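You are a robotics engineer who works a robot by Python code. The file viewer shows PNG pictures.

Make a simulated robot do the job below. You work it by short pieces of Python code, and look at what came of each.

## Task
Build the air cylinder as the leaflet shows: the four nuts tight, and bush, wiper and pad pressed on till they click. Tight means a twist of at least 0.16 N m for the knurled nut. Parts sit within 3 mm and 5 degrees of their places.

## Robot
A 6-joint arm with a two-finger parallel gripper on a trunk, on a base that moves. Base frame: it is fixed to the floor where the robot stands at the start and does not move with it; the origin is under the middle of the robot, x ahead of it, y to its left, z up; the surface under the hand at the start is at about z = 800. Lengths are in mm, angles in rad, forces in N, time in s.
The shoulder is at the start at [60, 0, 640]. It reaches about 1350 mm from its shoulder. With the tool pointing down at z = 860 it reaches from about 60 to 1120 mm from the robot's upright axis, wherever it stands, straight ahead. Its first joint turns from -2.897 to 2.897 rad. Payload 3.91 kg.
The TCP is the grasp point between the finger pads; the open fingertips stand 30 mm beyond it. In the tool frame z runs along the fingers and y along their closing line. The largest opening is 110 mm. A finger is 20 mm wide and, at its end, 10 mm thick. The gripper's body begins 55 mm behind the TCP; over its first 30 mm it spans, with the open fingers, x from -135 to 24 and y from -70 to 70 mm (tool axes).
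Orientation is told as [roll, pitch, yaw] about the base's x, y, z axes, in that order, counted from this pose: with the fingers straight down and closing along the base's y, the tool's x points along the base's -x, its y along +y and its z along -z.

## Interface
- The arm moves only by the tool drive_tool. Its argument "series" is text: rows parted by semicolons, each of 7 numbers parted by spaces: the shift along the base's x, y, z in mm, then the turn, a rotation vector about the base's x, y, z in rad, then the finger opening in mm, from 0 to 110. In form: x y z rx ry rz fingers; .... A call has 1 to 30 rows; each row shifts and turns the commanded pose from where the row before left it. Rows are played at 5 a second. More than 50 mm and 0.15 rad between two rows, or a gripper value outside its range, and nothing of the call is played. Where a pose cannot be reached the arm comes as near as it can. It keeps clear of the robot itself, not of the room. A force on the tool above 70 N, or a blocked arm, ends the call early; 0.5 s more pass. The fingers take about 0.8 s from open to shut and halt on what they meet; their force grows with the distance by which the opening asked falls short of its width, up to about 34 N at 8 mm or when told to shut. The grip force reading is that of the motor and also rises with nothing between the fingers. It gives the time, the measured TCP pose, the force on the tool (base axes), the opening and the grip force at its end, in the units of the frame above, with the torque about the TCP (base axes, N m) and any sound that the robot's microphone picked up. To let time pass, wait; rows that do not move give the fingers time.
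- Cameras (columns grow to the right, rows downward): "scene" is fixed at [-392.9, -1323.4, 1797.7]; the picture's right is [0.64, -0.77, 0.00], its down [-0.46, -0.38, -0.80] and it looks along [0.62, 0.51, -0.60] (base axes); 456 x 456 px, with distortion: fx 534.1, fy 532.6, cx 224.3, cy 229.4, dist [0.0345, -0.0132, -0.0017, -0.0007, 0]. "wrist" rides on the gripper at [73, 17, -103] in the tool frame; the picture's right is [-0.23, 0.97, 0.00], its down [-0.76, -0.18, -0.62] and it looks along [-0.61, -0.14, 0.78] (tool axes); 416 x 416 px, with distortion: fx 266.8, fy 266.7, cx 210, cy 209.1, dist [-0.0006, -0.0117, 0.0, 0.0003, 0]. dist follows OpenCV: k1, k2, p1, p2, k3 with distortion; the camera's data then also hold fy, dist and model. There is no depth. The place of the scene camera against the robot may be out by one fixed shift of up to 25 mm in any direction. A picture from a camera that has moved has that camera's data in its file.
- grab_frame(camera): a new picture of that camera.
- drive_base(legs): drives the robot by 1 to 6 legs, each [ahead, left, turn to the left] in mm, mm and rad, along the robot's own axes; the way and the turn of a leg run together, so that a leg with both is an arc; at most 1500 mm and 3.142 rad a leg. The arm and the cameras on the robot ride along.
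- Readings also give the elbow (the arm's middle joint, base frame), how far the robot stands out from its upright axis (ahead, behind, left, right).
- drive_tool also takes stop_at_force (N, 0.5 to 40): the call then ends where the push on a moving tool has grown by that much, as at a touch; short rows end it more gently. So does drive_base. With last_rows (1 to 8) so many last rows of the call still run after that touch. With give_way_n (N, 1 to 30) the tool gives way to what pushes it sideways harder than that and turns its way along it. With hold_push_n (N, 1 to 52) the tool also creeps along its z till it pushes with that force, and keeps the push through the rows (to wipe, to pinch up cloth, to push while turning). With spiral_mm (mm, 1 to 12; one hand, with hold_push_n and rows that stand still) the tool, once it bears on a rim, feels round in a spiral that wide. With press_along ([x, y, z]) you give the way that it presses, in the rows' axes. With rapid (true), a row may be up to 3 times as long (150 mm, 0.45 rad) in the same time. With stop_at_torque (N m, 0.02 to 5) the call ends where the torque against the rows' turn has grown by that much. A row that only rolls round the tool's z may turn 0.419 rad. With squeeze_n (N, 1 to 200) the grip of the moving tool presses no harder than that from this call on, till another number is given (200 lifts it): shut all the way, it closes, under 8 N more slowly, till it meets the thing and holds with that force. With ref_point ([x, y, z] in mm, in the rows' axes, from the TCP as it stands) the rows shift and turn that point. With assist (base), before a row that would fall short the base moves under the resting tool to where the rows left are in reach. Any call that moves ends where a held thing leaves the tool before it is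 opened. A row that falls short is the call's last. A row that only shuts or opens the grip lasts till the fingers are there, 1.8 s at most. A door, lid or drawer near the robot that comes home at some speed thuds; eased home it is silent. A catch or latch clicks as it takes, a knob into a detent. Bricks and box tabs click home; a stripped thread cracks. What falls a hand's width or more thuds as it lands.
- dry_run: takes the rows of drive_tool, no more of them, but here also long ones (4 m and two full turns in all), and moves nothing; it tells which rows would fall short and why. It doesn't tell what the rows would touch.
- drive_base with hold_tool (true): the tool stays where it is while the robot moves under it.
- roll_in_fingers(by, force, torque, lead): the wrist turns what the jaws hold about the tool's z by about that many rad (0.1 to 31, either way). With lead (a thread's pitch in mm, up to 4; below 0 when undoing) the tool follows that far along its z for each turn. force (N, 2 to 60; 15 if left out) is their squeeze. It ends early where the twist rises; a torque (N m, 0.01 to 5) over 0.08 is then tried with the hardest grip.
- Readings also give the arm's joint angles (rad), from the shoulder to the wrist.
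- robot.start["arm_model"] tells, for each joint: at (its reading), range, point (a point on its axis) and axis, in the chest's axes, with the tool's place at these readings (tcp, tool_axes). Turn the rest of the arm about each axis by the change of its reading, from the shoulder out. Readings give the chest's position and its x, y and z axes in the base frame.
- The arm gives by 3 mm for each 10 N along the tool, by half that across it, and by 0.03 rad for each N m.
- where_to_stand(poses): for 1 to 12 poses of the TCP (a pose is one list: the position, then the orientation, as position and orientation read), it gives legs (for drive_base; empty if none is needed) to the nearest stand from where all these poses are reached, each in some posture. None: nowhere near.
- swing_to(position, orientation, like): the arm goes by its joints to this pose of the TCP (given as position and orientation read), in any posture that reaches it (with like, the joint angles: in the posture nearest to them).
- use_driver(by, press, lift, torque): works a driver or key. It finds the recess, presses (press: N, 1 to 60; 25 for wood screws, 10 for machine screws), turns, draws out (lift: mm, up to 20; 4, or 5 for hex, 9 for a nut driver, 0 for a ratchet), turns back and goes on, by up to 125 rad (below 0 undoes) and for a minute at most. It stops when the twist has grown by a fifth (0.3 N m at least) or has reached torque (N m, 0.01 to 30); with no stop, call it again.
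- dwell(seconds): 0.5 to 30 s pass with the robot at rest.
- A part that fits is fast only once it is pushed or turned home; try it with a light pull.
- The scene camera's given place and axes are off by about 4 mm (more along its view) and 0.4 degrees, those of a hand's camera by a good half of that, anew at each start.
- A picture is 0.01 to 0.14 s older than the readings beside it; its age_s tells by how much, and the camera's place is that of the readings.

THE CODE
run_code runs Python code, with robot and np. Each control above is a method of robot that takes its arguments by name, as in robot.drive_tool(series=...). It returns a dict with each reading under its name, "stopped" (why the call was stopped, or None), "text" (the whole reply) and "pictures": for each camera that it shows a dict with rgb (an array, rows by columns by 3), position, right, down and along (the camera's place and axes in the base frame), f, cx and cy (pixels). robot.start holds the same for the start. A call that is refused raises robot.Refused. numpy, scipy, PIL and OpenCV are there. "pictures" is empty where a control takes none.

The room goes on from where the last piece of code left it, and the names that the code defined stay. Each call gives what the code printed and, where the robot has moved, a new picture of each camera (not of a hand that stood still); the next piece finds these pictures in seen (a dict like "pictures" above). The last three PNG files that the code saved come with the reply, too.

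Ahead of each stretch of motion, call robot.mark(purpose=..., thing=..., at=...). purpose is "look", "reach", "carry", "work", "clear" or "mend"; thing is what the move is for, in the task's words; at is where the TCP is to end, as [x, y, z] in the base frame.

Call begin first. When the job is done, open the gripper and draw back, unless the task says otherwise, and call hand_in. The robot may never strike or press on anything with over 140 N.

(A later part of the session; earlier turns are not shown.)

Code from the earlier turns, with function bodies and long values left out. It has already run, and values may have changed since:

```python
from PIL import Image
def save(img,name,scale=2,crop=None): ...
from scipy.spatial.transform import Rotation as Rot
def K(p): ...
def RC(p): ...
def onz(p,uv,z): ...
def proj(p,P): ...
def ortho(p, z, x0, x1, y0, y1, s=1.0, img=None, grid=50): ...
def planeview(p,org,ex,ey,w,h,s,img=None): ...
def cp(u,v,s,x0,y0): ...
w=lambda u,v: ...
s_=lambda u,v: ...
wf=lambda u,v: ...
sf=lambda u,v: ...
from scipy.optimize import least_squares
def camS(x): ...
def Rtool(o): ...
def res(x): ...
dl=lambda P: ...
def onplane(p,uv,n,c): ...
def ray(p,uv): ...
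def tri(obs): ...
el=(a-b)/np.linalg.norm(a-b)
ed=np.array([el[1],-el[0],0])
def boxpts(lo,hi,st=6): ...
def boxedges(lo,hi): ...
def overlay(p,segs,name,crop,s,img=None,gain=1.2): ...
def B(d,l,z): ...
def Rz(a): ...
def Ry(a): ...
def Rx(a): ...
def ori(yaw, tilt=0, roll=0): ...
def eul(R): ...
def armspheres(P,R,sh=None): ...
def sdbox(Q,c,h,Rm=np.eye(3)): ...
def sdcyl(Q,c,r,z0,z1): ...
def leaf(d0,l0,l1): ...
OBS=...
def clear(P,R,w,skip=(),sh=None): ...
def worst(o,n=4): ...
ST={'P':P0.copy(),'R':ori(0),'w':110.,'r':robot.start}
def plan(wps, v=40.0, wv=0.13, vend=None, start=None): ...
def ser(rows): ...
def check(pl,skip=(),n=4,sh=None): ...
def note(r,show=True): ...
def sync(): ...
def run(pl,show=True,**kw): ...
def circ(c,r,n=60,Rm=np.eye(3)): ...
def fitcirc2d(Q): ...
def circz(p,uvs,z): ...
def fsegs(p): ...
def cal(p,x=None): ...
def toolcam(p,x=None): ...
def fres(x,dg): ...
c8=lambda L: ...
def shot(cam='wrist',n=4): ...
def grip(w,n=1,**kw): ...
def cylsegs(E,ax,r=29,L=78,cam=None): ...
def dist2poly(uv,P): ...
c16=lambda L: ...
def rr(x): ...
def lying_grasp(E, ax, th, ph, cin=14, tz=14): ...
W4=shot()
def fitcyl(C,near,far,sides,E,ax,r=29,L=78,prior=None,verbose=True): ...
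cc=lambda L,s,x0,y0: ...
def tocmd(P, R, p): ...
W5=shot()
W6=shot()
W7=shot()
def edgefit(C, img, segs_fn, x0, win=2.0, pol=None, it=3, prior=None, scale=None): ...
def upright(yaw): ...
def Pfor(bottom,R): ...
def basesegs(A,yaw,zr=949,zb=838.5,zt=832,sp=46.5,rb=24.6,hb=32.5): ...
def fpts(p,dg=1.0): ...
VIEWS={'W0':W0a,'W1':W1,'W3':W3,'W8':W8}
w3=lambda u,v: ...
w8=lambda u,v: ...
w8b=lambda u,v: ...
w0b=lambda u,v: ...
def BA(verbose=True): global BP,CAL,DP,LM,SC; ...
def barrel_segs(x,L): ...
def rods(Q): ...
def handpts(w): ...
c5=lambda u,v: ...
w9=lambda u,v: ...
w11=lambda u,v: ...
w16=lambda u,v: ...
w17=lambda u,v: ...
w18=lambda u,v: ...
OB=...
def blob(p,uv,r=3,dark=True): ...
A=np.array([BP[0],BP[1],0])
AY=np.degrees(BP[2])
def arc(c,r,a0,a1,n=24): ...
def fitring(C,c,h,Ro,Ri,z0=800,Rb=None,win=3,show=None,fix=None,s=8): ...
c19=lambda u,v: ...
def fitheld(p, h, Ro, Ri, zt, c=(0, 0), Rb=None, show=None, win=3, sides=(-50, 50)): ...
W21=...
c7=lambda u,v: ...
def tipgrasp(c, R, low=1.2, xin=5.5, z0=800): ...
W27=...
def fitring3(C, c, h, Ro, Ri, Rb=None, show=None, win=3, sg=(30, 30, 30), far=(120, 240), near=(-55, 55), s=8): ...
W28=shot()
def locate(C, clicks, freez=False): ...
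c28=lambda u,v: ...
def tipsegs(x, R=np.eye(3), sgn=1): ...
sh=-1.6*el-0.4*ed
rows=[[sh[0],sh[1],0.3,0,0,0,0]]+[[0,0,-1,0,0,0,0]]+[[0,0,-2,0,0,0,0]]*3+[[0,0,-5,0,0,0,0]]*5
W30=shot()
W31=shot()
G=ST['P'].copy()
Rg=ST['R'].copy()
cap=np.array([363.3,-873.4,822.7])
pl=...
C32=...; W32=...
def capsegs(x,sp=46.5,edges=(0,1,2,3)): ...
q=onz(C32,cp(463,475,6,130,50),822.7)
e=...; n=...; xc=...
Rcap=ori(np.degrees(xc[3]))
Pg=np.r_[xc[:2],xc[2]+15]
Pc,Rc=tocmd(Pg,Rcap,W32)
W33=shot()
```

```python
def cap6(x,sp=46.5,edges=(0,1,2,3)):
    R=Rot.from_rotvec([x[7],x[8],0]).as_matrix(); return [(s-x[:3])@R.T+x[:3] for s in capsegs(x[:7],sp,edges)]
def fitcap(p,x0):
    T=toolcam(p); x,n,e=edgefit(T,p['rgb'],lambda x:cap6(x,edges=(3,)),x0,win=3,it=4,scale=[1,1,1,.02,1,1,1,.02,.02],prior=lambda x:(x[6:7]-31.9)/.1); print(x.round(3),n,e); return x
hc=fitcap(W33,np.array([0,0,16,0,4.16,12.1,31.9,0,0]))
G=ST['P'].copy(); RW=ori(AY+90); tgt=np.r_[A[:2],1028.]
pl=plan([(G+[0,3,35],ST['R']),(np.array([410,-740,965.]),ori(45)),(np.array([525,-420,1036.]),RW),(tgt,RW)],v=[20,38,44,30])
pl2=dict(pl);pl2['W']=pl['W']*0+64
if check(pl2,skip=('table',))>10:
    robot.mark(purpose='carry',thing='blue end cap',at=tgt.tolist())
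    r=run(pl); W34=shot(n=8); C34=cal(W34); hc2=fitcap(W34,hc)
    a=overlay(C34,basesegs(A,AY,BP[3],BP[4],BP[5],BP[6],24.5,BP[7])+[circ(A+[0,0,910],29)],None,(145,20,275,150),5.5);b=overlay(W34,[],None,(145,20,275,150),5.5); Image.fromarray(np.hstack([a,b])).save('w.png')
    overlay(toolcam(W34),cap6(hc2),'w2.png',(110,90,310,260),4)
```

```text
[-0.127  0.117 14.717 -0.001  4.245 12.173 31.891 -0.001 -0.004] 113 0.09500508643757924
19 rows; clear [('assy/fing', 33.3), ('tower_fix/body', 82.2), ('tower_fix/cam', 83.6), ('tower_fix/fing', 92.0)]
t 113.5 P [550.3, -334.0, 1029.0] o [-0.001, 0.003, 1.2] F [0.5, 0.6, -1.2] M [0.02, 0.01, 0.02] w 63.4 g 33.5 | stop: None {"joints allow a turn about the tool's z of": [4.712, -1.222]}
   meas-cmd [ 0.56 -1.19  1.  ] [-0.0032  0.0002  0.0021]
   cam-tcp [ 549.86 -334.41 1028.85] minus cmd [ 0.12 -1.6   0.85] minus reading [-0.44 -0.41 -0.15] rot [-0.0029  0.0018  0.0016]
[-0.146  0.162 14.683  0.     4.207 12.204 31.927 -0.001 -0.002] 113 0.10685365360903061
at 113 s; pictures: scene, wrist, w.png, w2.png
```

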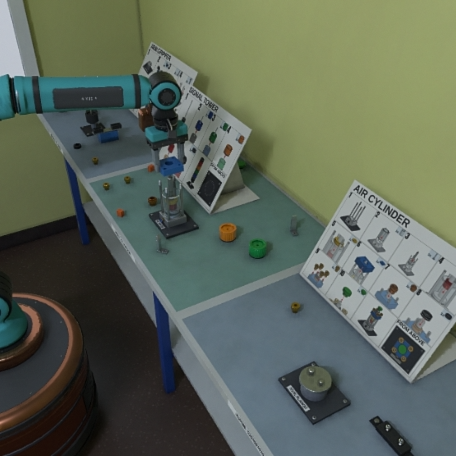

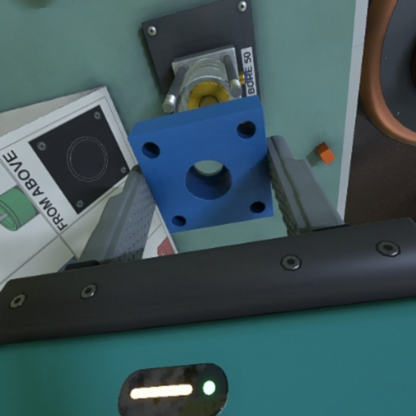

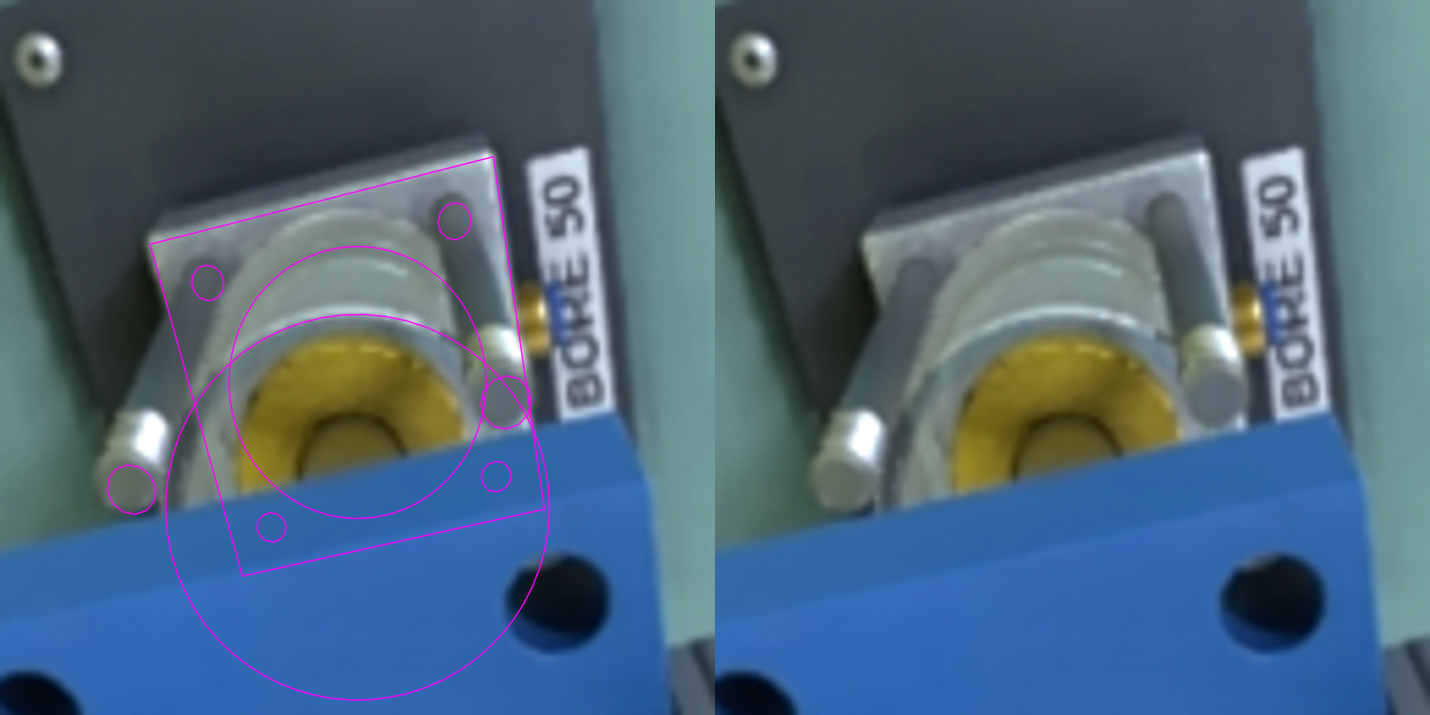

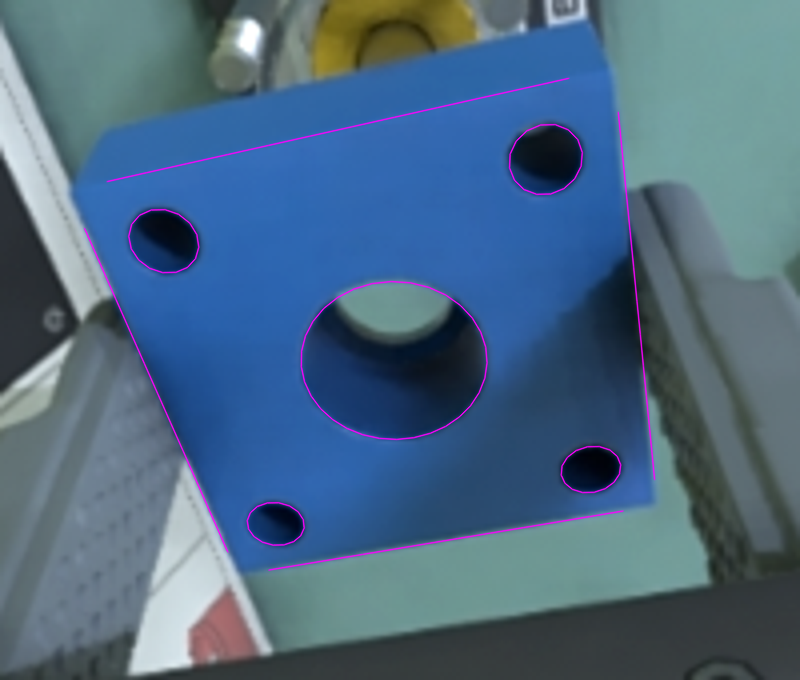

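```python
VIEWS.update(W21=W21,W27=W27,W34=W34)
w21=lambda u,v:cp(u,v,5.5,145,40); w34=lambda u,v:cp(u,v,5.5,145,20); w27=lambda u,v:cp(u-715,v,5.5,145,40)
OB+=[('W21','rodFL',w21(112,372),.3),('W21','rodBL',w21(483,282),.3),('W21','scrBR',w21(608,467),.4),('W21','blkFL',w21(138,124),.5),('W21','blkBL',w21(483,36),.5),
('W27','rodBR',w27(770,297),.3),('W27','rodFR',w27(1209,190),.3),('W27','rodFL',w27(1253,515),.3),('W27','scrFL',w27(1287,93),.4),('W27','scrBL',w27(835,209),.5),
('W34','rodBR',w34(126,485),.3),('W34','rodFR',w34(498,398),.3),('W34','blkBR',w34(147,238),.5),('W34','blkFR',w34(491,150),.5),('W34','scrBR',w34(38,60),.3)]
OB=[o for o in OB if o[:2] not in [('W13','disc')]]
for v,k in [('W34','scrFR'),('W21','scrFL'),('W21','scrBL'),('W17','scrFL'),('W17','scrBL'),('W18','scrFL'),('W18','scrBL'),('W16','scrFL'),('W21','orange')]:
    u0=proj(cal(VIEWS[v]),LM[k])[0]
    if k=='orange': u=blob(VIEWS[v],u0,4)
    else: u=blob(VIEWS[v],u0,6,dark=False) if min(u0)>7 else None
    if u is not None: print(v,k,(u-u0).round(1)); OB.append((v,k,u,.6 if k!='orange' else .3))
BA(False)
A=np.array([BP[0],BP[1],0]); AY=np.degrees(BP[2])
def adjusted_tool(D):
    # tool pose that goes with an adjusted camera
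    T=toolcam(D); R=RC(D).T@RC(T); return np.array(D['position'])-R@T['position'],R
hc2=fitcap(W34,hc)
Pt,Rt=adjusted_tool(DP['W34'])
cb=Pt+Rt@np.array([hc2[0],hc2[1],hc2[2]+18.5]); print('cap bottom centre',cb,'need',(A-cb)[:2],'yaw err',np.degrees(eul(Rt)[2]-hc2[3])-(AY+90),'tilt',Rt[:2,2])
```

```text
numpy/_core/fromnumeric.py:3860: RuntimeWarning: Mean of empty slice.
  return _methods._mean(a, axis=axis, dtype=dtype,
numpy/_core/_methods.py:144: RuntimeWarning: invalid value encountered in scalar divide
  ret = ret.dtype.type(ret / rcount)
Traceback (most recent call last):
  File "code65", line 11, in <module>
    else: u=blob(VIEWS[v],u0,6,dark=False) if min(u0)>7 else None
            ~~~~^^^^^^^^^^^^^^^^^^^^^^^^^^
  File "code41", line 13, in blob
    w_=g[v-r:v+r+1,u-r:u+r+1]; m=(np.median(w_)*0.5+w_.max()*.5-w_) if dark else (w_-np.median(w_)); m=np.clip(m-0.35*m.max(),0,None)
                                                                                                                      ~~~~~^^
ValueError: zero-size array to reduction operation maximum which has no identity
at 113 s; pictures: none, as the robot has not moved
```

```python
for v,k in [('W21','scrFL'),('W17','scrFL'),('W18','scrFL'),('W16','scrFL'),('W21','orange')]:
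    u0=proj(cal(VIEWS[v]),LM[k])[0]
    u=blob(VIEWS[v],u0,4) if k=='orange' else blob(VIEWS[v],u0,6,dark=False)
    print(v,k,(u-u0).round(1)); OB.append((v,k,u,.7 if k!='orange' else .3))
BA(False)
A=np.array([BP[0],BP[1],0]); AY=np.degrees(BP[2])
def adjusted_tool(D):
    T=toolcam(D); R=RC(D).T@RC(T); return np.array(D['position'])-R@T['position'],R
hc2=fitcap(W34,hc)
Pt,Rt=adjusted_tool(DP['W34'])
cb=Pt+Rt@np.array([hc2[0],hc2[1],hc2[2]+18.5]); print('cap bottom centre',cb,'need',(A-cb)[:2],'yaw err',np.degrees(eul(Rt)[2]-hc2[3])-(AY+90),'tilt',Rt[:2,2])
```

```text
W21 scrFL [-2.4  1.3]
W17 scrFL [-2.2  2.5]
W18 scrFL [-1.8  1.6]
W16 scrFL [-1.1  1.6]
W21 orange [-0.7 -0.7]
cost 54.00279975355813 CAL [ 0.2835 -0.2984 -0.9309  0.0025 -0.0055  0.0056  0.9099] 
S [-2.8992 -3.1897 -6.231   0.0055  0.0043 -0.0054] 
base [ 549.7  -332.86   -0.37  949.29  835.91  831.63   46.55   31.86] -21.37 sd [0.3  0.3  0.   0.6  2.6  1.06 0.19 0.15]
[[ 0.636  -0.2219  0.1077  0.0004  0.0008  0.0008]
 [ 0.1117 -0.0777 -0.036  -0.0001 -0.0001 -0.    ]
 [ 0.1395  1.4396 -0.0714  0.0009 -0.0001 -0.0004]
 [-1.0547  1.7674  0.1898  0.0001 -0.0001 -0.0026]
 [-0.3334 -0.9904  0.0184 -0.0008  0.0008 -0.0003]
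 [-0.7338 -0.1816 -1.1663  0.0001 -0.0001 -0.0001]
 [ 0.5218  0.3835 -0.4194  0.0002  0.0003 -0.0004]
 [ 0.0089 -0.2906 -0.0283 -0.0002 -0.      0.    ]
 [-0.1284  0.0656  0.466  -0.0001  0.0004 -0.0001]
 [ 0.4818  0.0579 -0.2535  0.0005 -0.0014  0.0008]
 [-0.5143 -0.4171 -0.1731  0.      0.0005 -0.    ]
 [ 0.5821 -0.6236  0.3683 -0.0009  0.0004 -0.0003]
 [ 0.1977  0.013   0.092   0.0005  0.0002  0.0005]
 [-0.5563  0.6666  0.2743  0.0006 -0.002   0.0002]]
[-0.212  0.157 14.8   -0.     4.206 12.205 31.929 -0.001 -0.002] 113 0.10648450067301393
cap bottom centre [ 549.24055287 -333.56885056  995.82102026] need [0.46380398 0.71120395] yaw err 0.11067762576358575 tilt [ 0.00018626 -0.00227189]
at 113 s; pictures: none, as the robot has not moved
```

```python
robot.mark(purpose='carry',thing='blue end cap',at=[A[0],A[1],942.])
rows=[[.23,.36,-5,0,0,-0.0008,0]]*2+[[0,0,-5,0,0,0,0]]*6+[[0,0,-2.5,0,0,0,0]]*6+[[0,0,-5,0,0,0,0]]*4+[[0,0,-2.5,0,0,0,0]]*7
r=run(rows,stop_at_force=6)
W35=shot(); overlay(W35,[],'w.png',(110,40,310,250),4.5);
```

```text
t 116.4 P [551.8, -331.0, 985.4] o [-0.001, 0.003, 1.201] F [0.3, -0.5, -1.9] M [-0.03, 0.04, 0.01] w 63.4 g 33.8 | stop: stopped in row 12: the force on the tool changed by as much as was asked; the commanded pose now lies on the row's line, as far along as the tool got {"joints allow a turn about the tool's z of": [4.712, -1.222], 'stopped in row 12': "the force on the tool changed by as much as was asked; the commanded pose now lies on the row's line, as far along as the tool got"}
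   meas-cmd [0. 0. 0.] [0. 0. 0.]
   cam-tcp [ 551.84 -332.45  984.6 ] minus cmd [ 0.04 -1.45 -0.8 ] minus reading [ 0.04 -1.45 -0.8 ] rot [ 0.0003  0.0004 -0.0022]
at 116 s; pictures: scene, wrist, w.png
```

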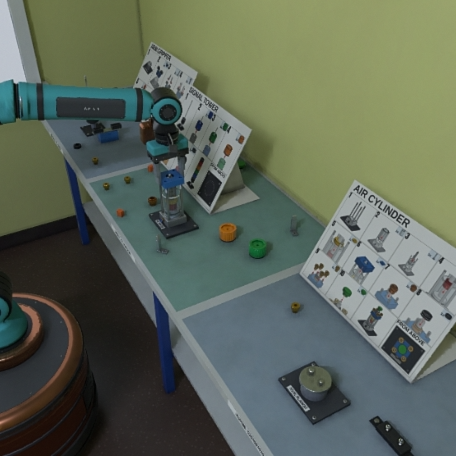

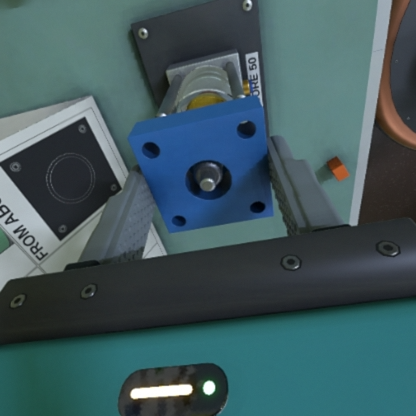

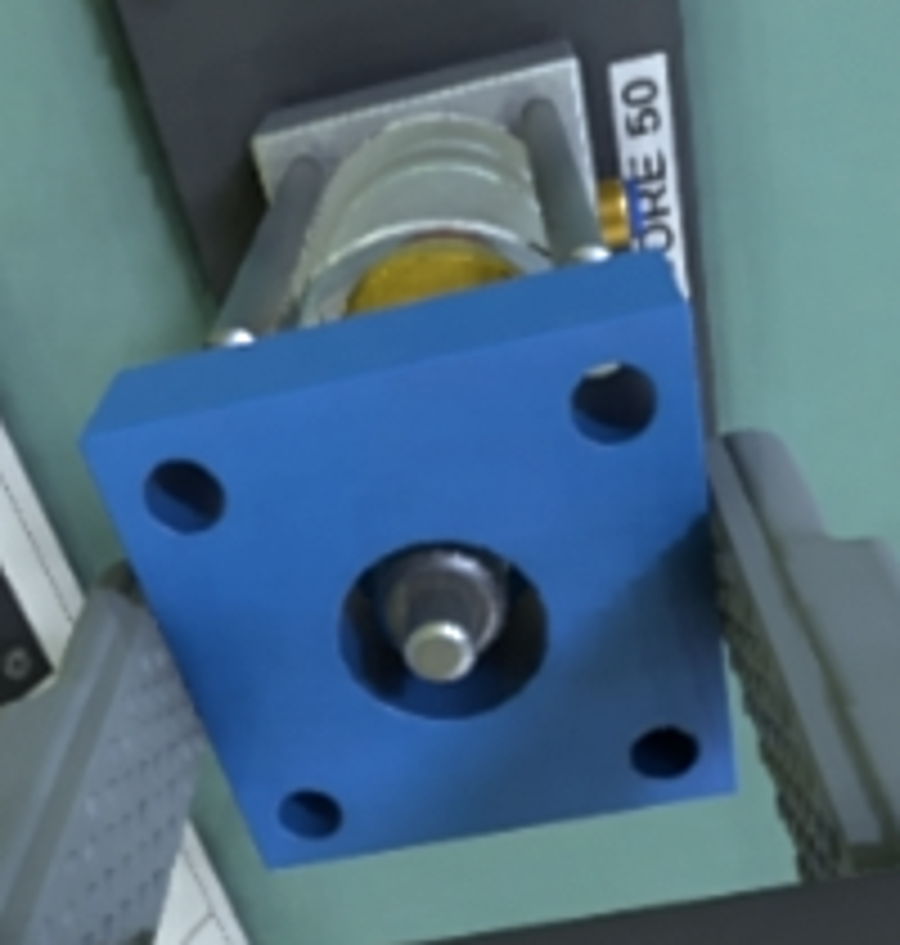

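```python
def resect(p,obs,verbose=True):
    # adjust this picture's pose to known landmarks
    def cam(d):
        q=dict(p); Rr=Rot.from_rotvec(d[3:]).as_matrix()
        q['position']=p['tcp']+d[:3]+Rr@(p['position']-p['tcp']); q['right'],q['down'],q['along']=RC(p)@Rr.T; return cal(q)
    s=least_squares(lambda d:np.r_[np.concatenate([(proj(cam(d),X)[0]-uv)/sg for X,uv,sg in obs]),d[:3]/1.0,d[3:]/.002],np.zeros(6),x_scale=[1,1,1,.002,.002,.002])
    if verbose: print('resect',s.x.round(4),'res',s.fun[:-6].round(1))
    return cam(s.x)
W35=shot(n=8); C35=cal(W35)
overlay(C35,[[LM[k]] for k in ('scrBR','scrFR','blkBR','blkFR')]+[circ(A+[0,0,973.5],2.4)],'w.png',(130,0,270,100),9,gain=1.1)
overlay(C35,[circ(A+[0,0,973.5],2.4),circ(A+[0,0,962.3],8)],'w2.png',(180,155,235,205),14,gain=1.3);
```

```text
cam-tcp [ 551.84 -332.45  984.6 ] minus cmd [ 0.04 -1.45 -0.8 ] minus reading [ 0.04 -1.45 -0.8 ] rot [ 0.0003  0.0004 -0.0022]
at 116 s; pictures: w.png, w2.png
```

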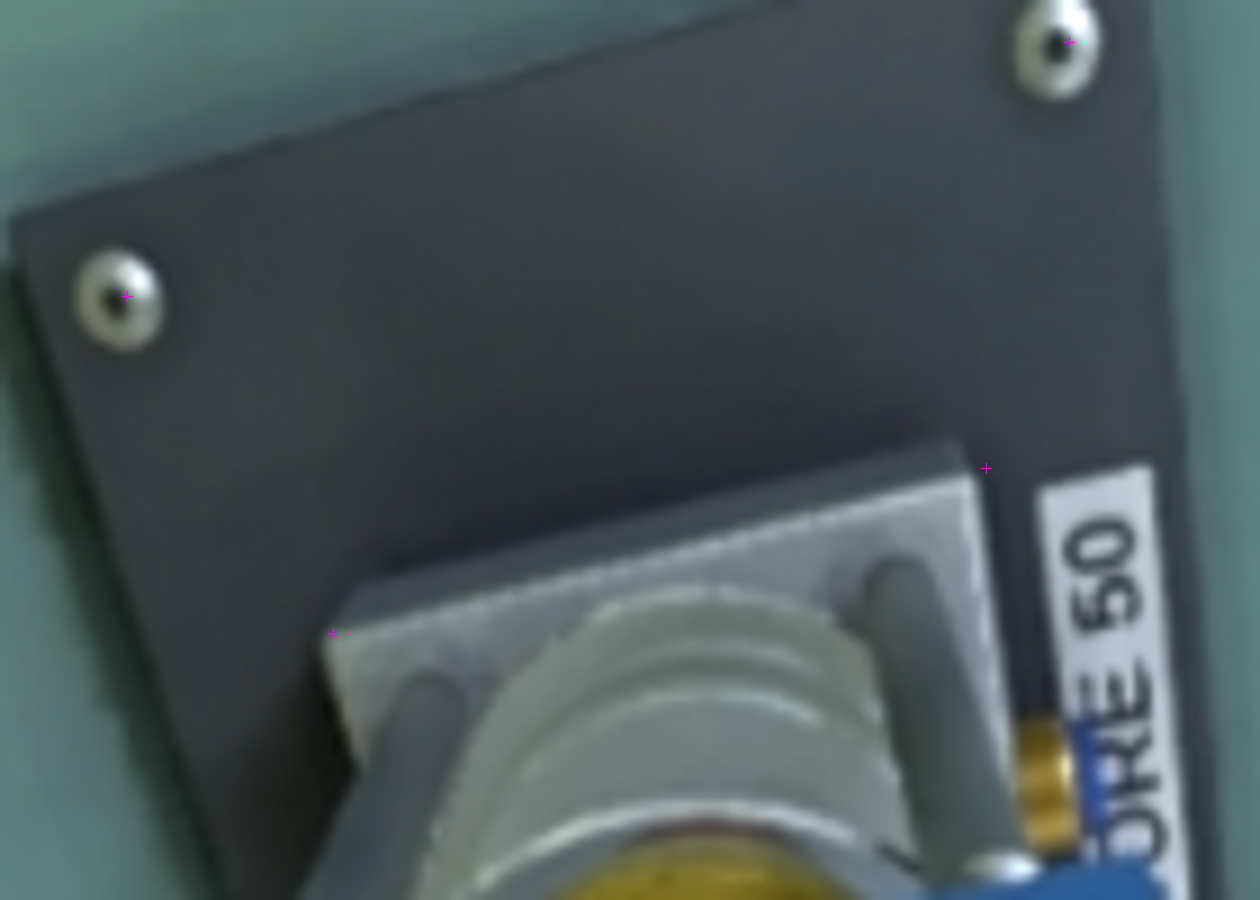

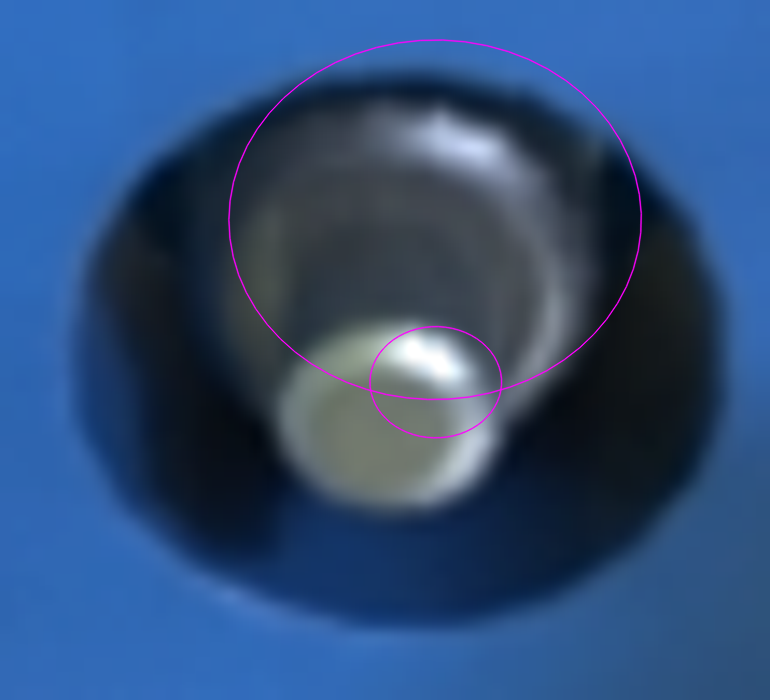

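```python
c9=lambda u,v:cp(u,v,9,130,0)
D35=resect(W35,[(LM['scrBR'],c9(119,301),.3),(LM['scrFR'],c9(1057,47),.3),(LM['blkBR'],c9(322,637),.5),(LM['blkFR'],c9(976,474),.5)])
Pt,Rt=adjusted_tool(D35); cb=Pt+Rt@np.array([hc2[0],hc2[1],hc2[2]+18.5]); print(cb,'need',dl(A-cb)[:2])
def rodsegs(C,keys,r=3.5,z0=835,z1=936):
    s=[]
    for k in keys:
        c=LM['rod'+k]*[1,1,0]; q=cylsegs(c+[0,0,z0],[0,0,1],r,z1-z0,cam=C); s+=q[2:]+[circ(c+[0,0,z1],3.9)]
    return s
overlay(D35,rodsegs(D35,['BR','FR'])+[circ(A+[0,0,909.3],29)],'w.png',(145,50,260,130),11,gain=1.2)
overlay(DP['W34'],rodsegs(DP['W34'],['BR','FR'])+[circ(A+[0,0,909.3],29)],'w2.png',(145,45,260,125),11,gain=1.2)
C31=cal(W31); c31=lambda u,v:cp(u,v,3.5,110,20)
x=locate(C31,{'BL':c31(248,660),'FL':c31(502,615),'FR':c31(492,430)},True)
for z in (973.3,976): print(z,dl(onz(C31,c31(362,708),z+x[2])-np.r_[x[:2],0]))
```

```text
resect [-0.9402  0.2328  0.1947  0.0001  0.0006 -0.0001] res [-0.4  0.   0.4  0.   0.5  0.1 -0.2 -0.3]
[ 550.79289423 -332.05572313  951.49414051] need [-0.71262528 -1.14898221]
axis [ 550.19 -333.41   -1.75] off [ 0.49 -0.55] res [-0.2  0.2  1.9 -0.5 -1.2  0.3]
973.3 [  0.21739912   0.86331802 971.5455351 ]
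976 [ -0.57719299  -4.67049209 974.2455351 ]
at 116 s; pictures: w.png, w2.png
```

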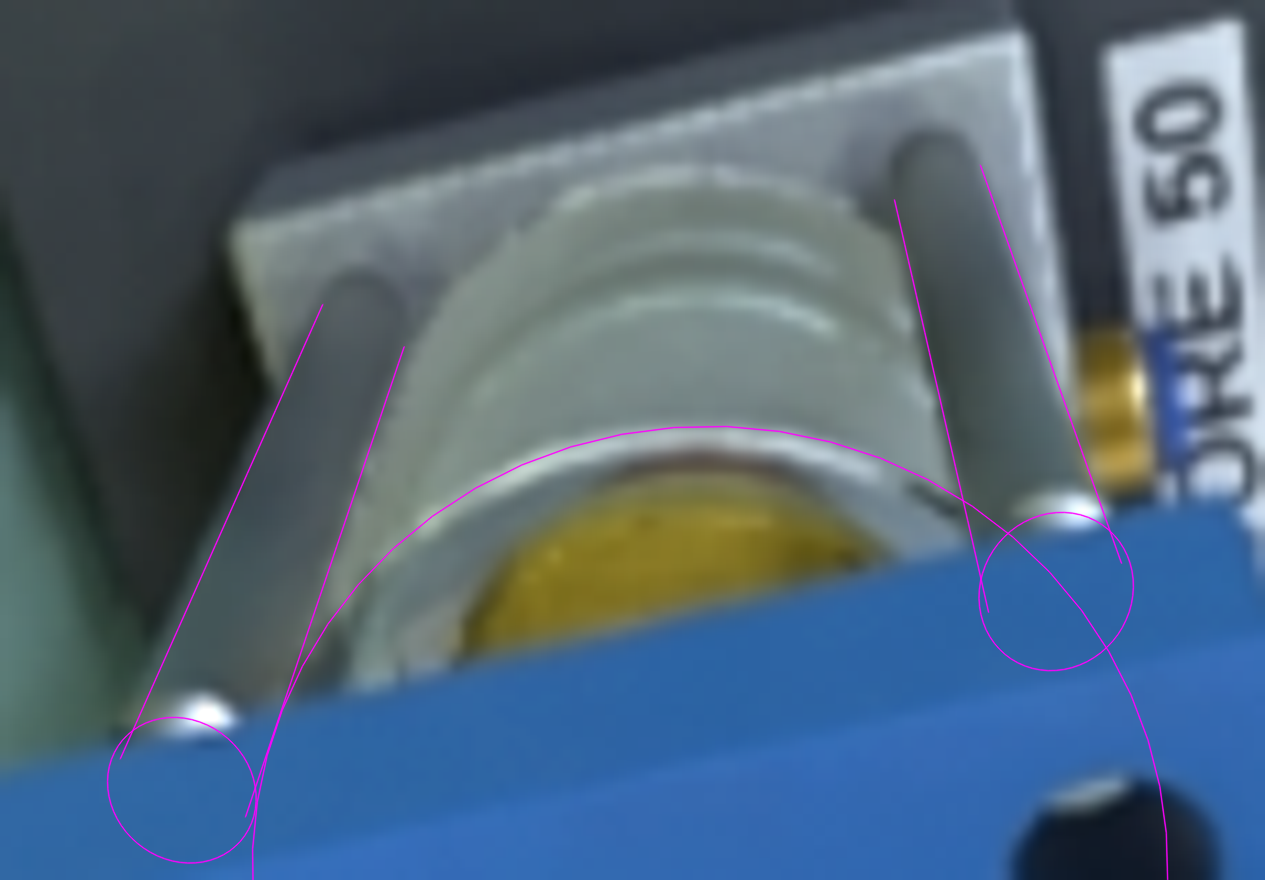

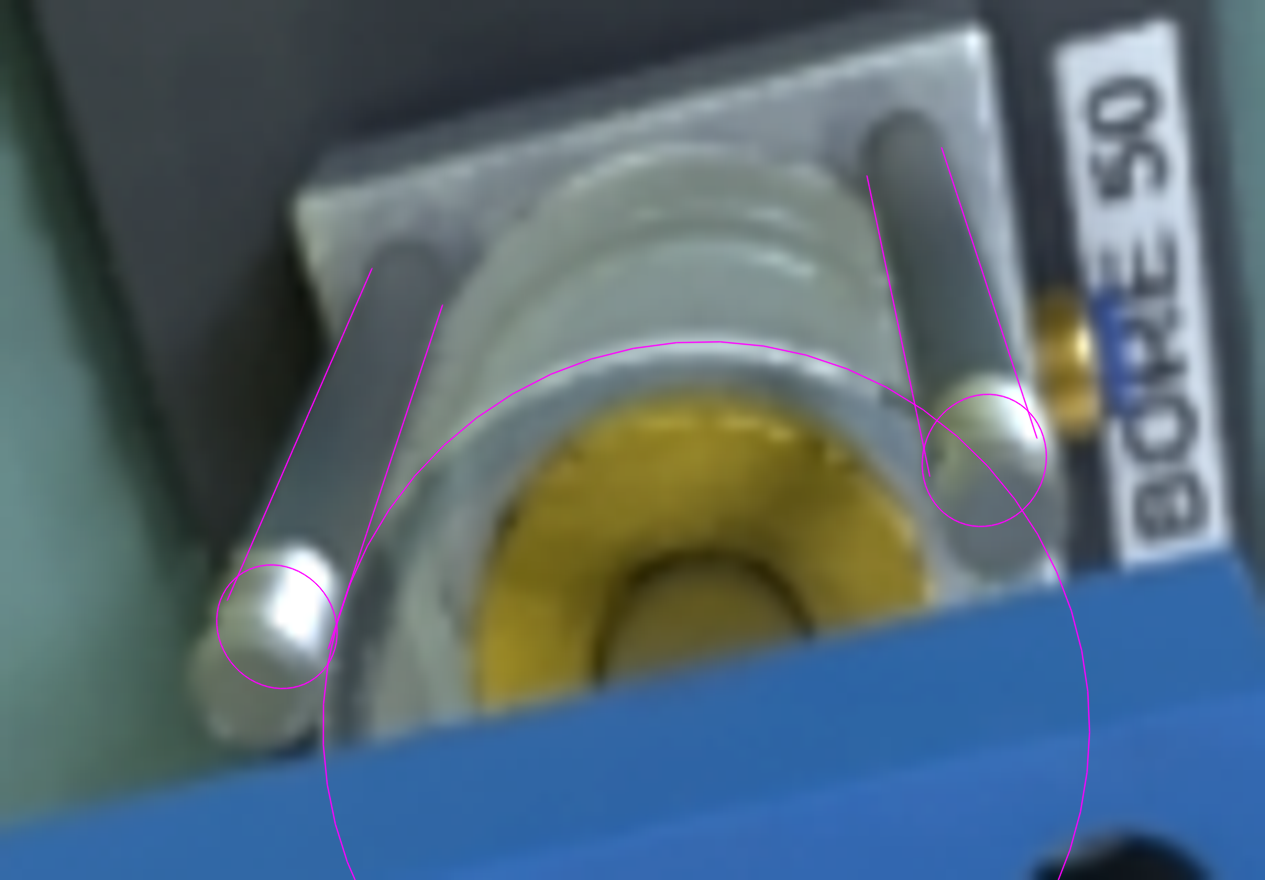

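```python
sh=-0.7*ed-1.3*el
rows=[[sh[0],sh[1],0,0,0,0,0]]+[[0,0,-1,0,0,0,0]]+[[0,0,-2,0,0,0,0]]*3+[[0,0,-5,0,0,0,0]]*5+[[0,0,-2.5,0,0,0,0]]*7
r=run(rows,stop_at_force=7)
W36=shot(n=6); overlay(W36,[],'w.png',(110,40,310,250),4.5);
```

```text
t 119.9 P [549.2, -334.4, 948.8] o [-0.001, 0.003, 1.2] F [-0.9, 0.4, -0.9] M [-0.01, 0.01, 0.0] w 63.4 g 34.2 | stop: stopped in row 15: the force on the tool changed by as much as was asked; the commanded pose now lies on the row's line, as far along as the tool got {"joints allow a turn about the tool's z of": [4.712, -1.222], 'stopped in row 15': "the force on the tool changed by as much as was asked; the commanded pose now lies on the row's line, as far along as the tool got"}
   meas-cmd [0. 0. 0.] [0. 0. 0.]
   cam-tcp [ 549.06 -334.61  947.65] minus cmd [-0.14 -0.21 -1.15] minus reading [-0.14 -0.21 -1.15] rot [ 0.0003  0.0015 -0.0002]
at 120 s; pictures: scene, wrist, w.png
```

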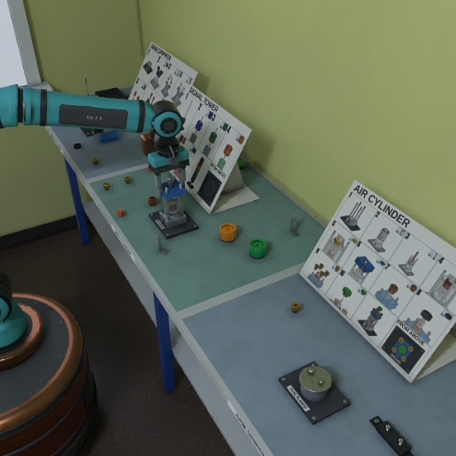

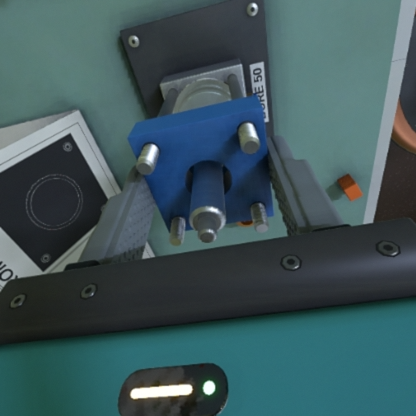

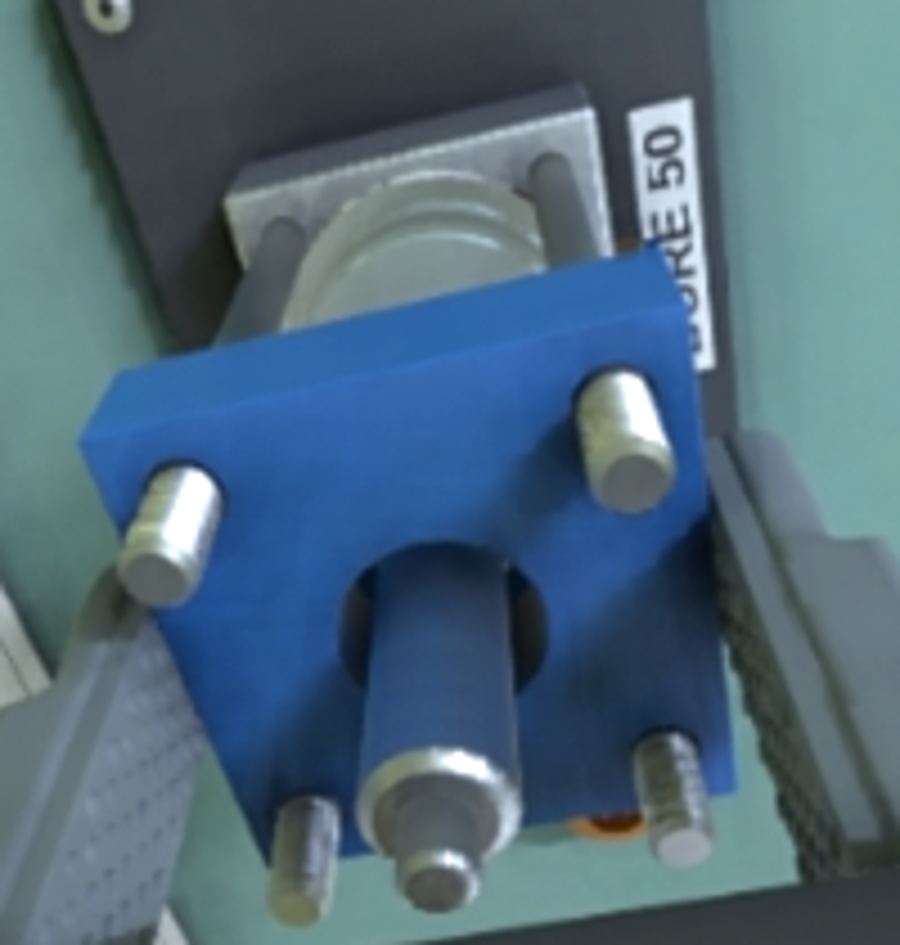

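```python
ims=[]
for p in (W4,W5,W6,W7):
    C=cal(p); u=proj(C,[363.2,-875.5,810])[0].astype(int)
    ims.append(overlay(C,[],None,(u[0]-32,u[1]-20,u[0]+32,u[1]+20),11,gain=1.5))
Image.fromarray(np.vstack([np.hstack(ims[:2]),np.hstack(ims[2:])])).save('w.png')
T36=toolcam(W36); c36=lambda u,v:cp(u,v,4.5,110,40)
hc3=fitcap(W36,hc2) if False else hc2
cl={(1,-1):c36(153,580),(1,1):c36(634,482),(-1,-1):c36(298,907),(-1,1):c36(682,847)}
s=least_squares(lambda x:np.concatenate([proj(T36,[x[0]+i*23.25,x[1]+j*23.25,x[2]])[0]-uv for (i,j),uv in cl.items()]),[0,0,-2.]); print(s.x,s.fun.round(2),'protrusion',hc2[2]-s.x[2])
for z in (-24,-26,-28): print(onz(T36,c36(436,886),z))
overlay(W33,[],'w2.png',(175,150,245,210),12,gain=2.2);
```

```text
[-0.62460302 -0.03040287 -1.91316691] [ 0.28 -0.09 -0.42 -0.07 -0.17  0.41  0.37 -0.19] protrusion 16.71301085817508
[ -2.66361694  -0.94122394 -24.        ]
[ -0.74751571  -0.47526134 -26.        ]
[  1.16858552  -0.00929874 -28.        ]
at 120 s; pictures: w.png, w2.png
```

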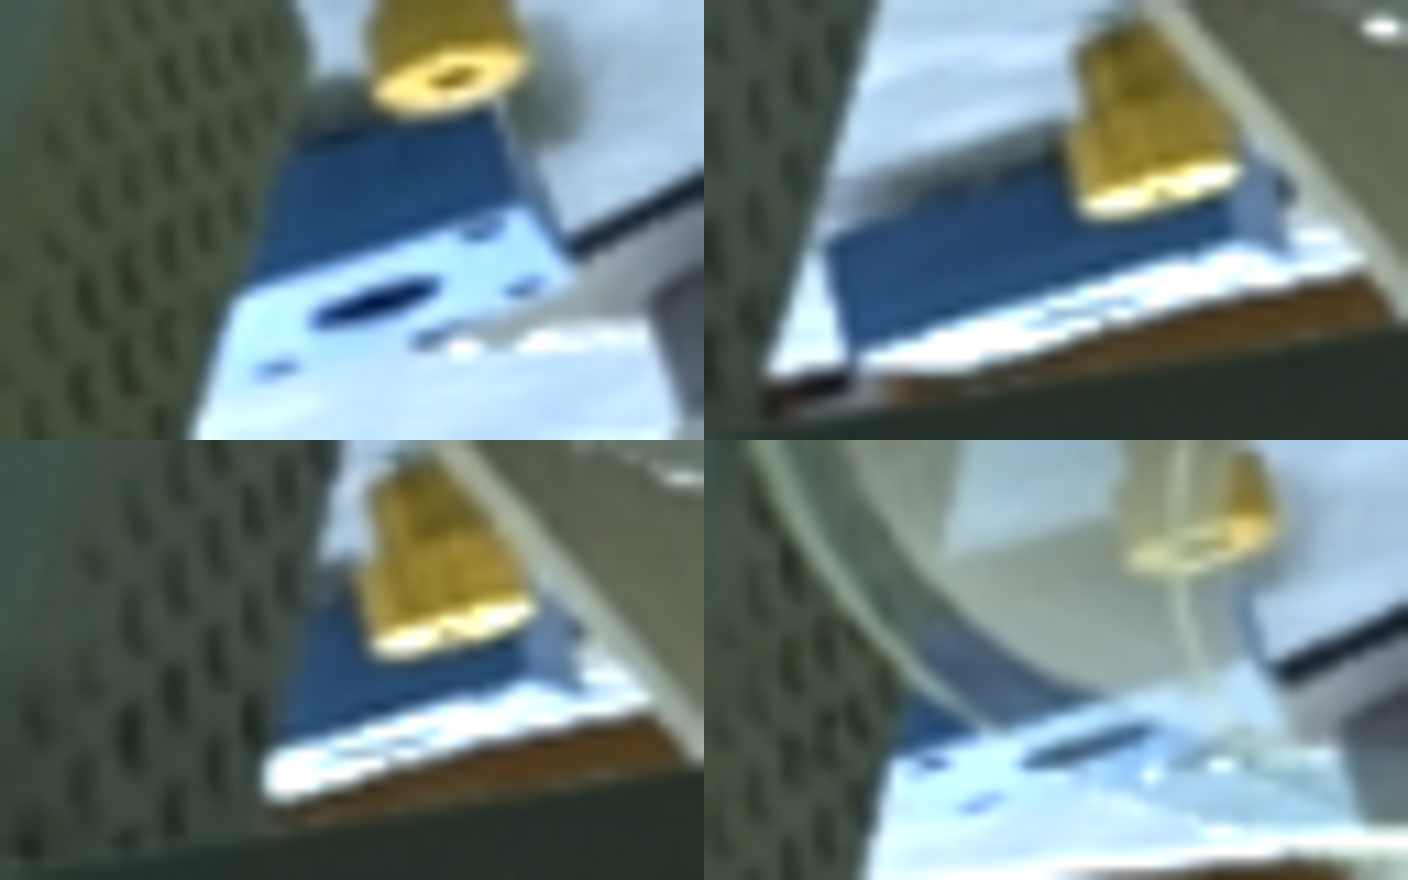

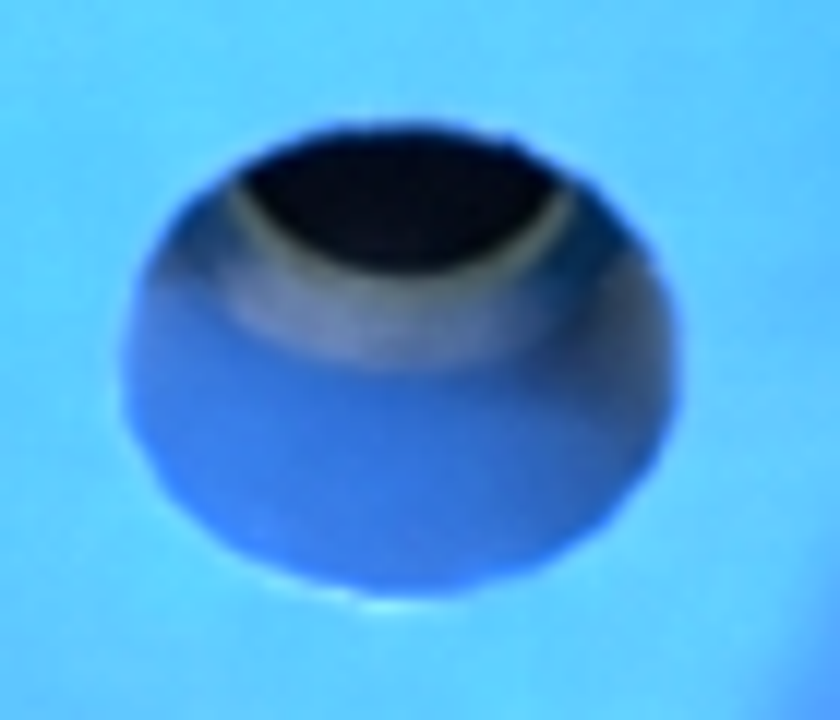

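```python
robot.mark(purpose='work',thing='blue end cap',at=[A[0],A[1],945.])
r=run([[0,0,0,0,0,0,0]]*5,hold_push_n=18,spiral_mm=1.5); print(r['text']); sync()
W37=shot(n=6); overlay(W37,[],'w.png',(110,60,310,260),4.5);
```

```text
t 125.5 P [549.6, -334.6, 948.9] o [0.002, 0.0, 1.193] F [-0.2, 1.0, 0.0] M [0.01, -0.02, 0.04] w 63.4 g 34.3 | stop: stopped in row 5: it sank and bears again, or is held from two sides; the commanded pose is now the measured one {'mean force': [-0.13, 0.4, 6.51], "joints allow a turn about the tool's z of": [4.712, -1.222], 'the tool went since the first touch': [0.7, -0.5, 0.0], 'stopped in row 5': 'it sank and bears again, or is held from two sides; the commanded pose is now the measured one'}
   meas-cmd [0. 0. 0.] [0. 0. 0.]
t: 125.5
position: [549.6, -334.6, 948.9]
orientation: [0.002, 0.0, 1.193]
force: [-0.2, 1.0, 0.0]
mean force: [-0.13, 0.4, 6.51]
moment: [0.01, -0.02, 0.04]
gripper_width: 63.4
grasp_force: 34.3
joint angles: [0.599, 0.0, 0.0, 1.796, -0.002, 1.344, -1.791]
elbow: [99.6, -24.9, 1231.1]
joints allow a turn about the tool's z of: [4.712, -1.222]
the tool went since the first touch: [0.7, -0.5, 0.0]
robot x, y, heading: [-3.1, 0.0, -0.001]
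stands out: [634.0, 305.0, 305.0, 422.0]
chest position: [61.0, -0.3, 639.2]
chest axes: [[1.0, -0.0002, -0.0026], [0.0002, 1.0, 0.0011], [0.0026, -0.0011, 1.0]]
stopped in row 5: it sank and bears again, or is held from two sides; the commanded pose is now the measured one
   cam-tcp [ 549.95 -334.42  947.38] minus cmd [ 0.35  0.18 -1.52] minus reading [ 0.35  0.18 -1.52] rot [-0.0029  0.      0.    ]
at 125 s; pictures: scene, wrist, w.png
```

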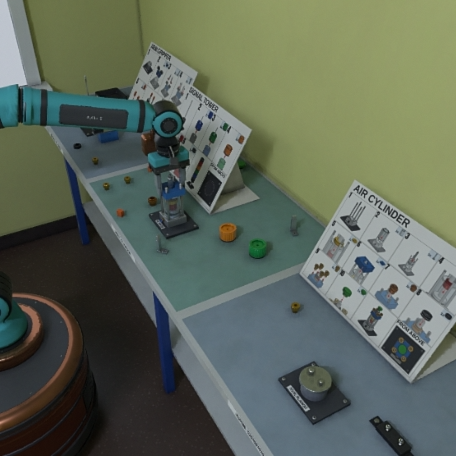

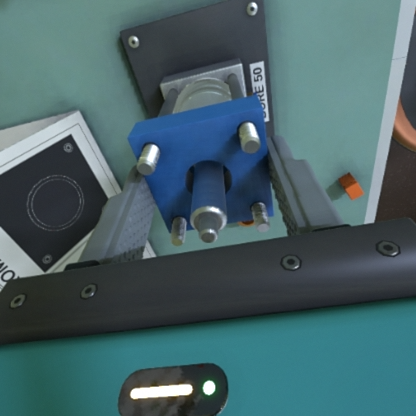

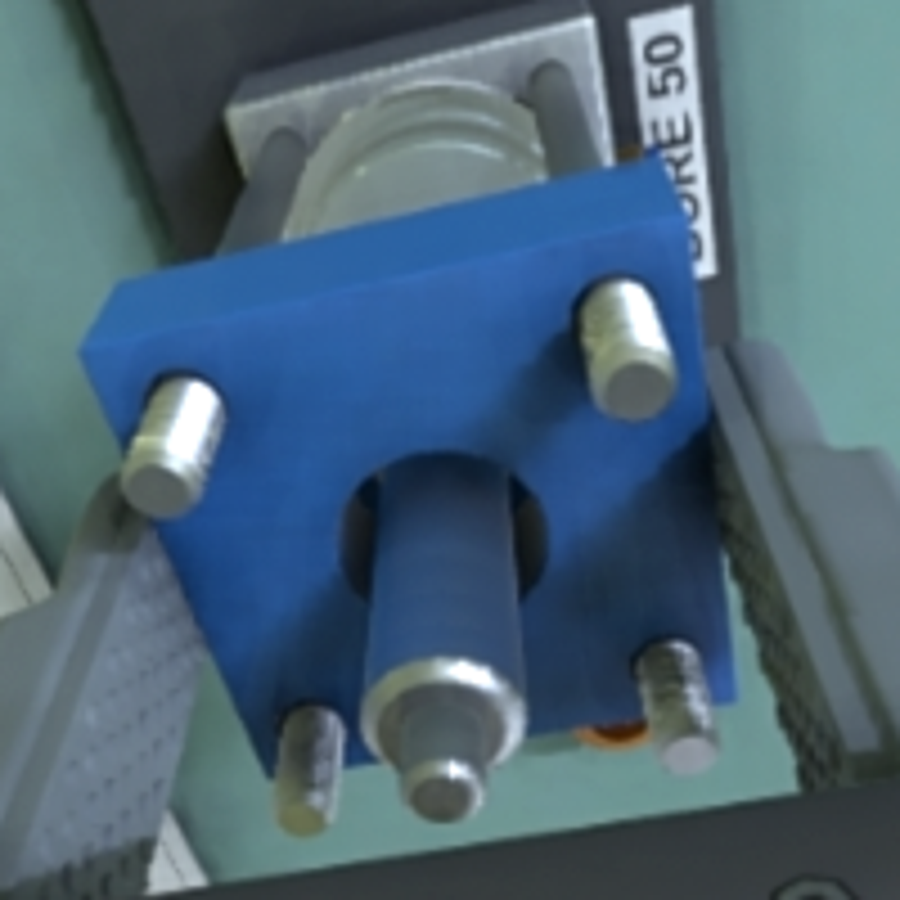

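```python
c30=lambda u,v:cp(u,v,4.5,110,40)
D30=resect(W30,[(LM['rodBR'],c30(186,557),.4),(LM['rodFR'],c30(633,463),.6),(LM['rodBL'],c30(326,759),.8),(LM['scrFL'],c30(663,213),.4),(LM['scrBL'],c30(252,311),.4)])
D28=resect(W28,[(LM['rodBR'],c28(184,319),.3),(LM['rodFR'],c28(587,226),.3),(LM['scrFL'],c28(639,108),.4),(LM['scrBL'],c28(248,206),.4)])
ims=[]
for D,crop in ((D28,(145,30,255,135)),(DP['W27'],(145,20,255,125))):
    ims.append(overlay(D,[circ(A+[0,0,909.3],29),{'c':(0,255,255),'p':circ(A+[0,0,912.6],28.3)}],None,crop,6.5))
Image.fromarray(np.hstack(ims)).save('w.png')
overlay(D30,[circ(A+[0,0,909.3],29),{'c':(0,255,255),'p':circ(A+[0,0,912.6],28.3)}],'w2.png',(145,0,260,160),6.5)
for i,j,uv in [(1,-1,c36(120,372)),(1,1,c36(660,250))]:
    o=T36['position'];d=ray(T36,uv);P=np.array([hc2[0]+31.93,hc2[1]+j*31.93]); t=(P-o[:2])@d[:2]/(d[:2]@d[:2]); print('plate',(o+t*d)[2]-hc2[2],(o+t*d)[:2]-P)
```

```text
resect [-0.1674  0.7795  1.6212  0.0003  0.0028  0.0008] res [ 0.6  0.1 -0.9  0.5 -1.7  0.5  1.8 -0.4 -0.2 -0.3]
resect [-0.124   0.4668  0.136   0.0006  0.0019  0.0021] res [ 0.4  0.7 -1.  -0.5  1.8 -0.2 -0.2 -0.1]
plate 19.61877795286245 [-0.31610374  0.2728062 ]
plate 18.246582317771306 [-0.16616046 -0.50457971]
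at 125 s; pictures: w.png, w2.png
```

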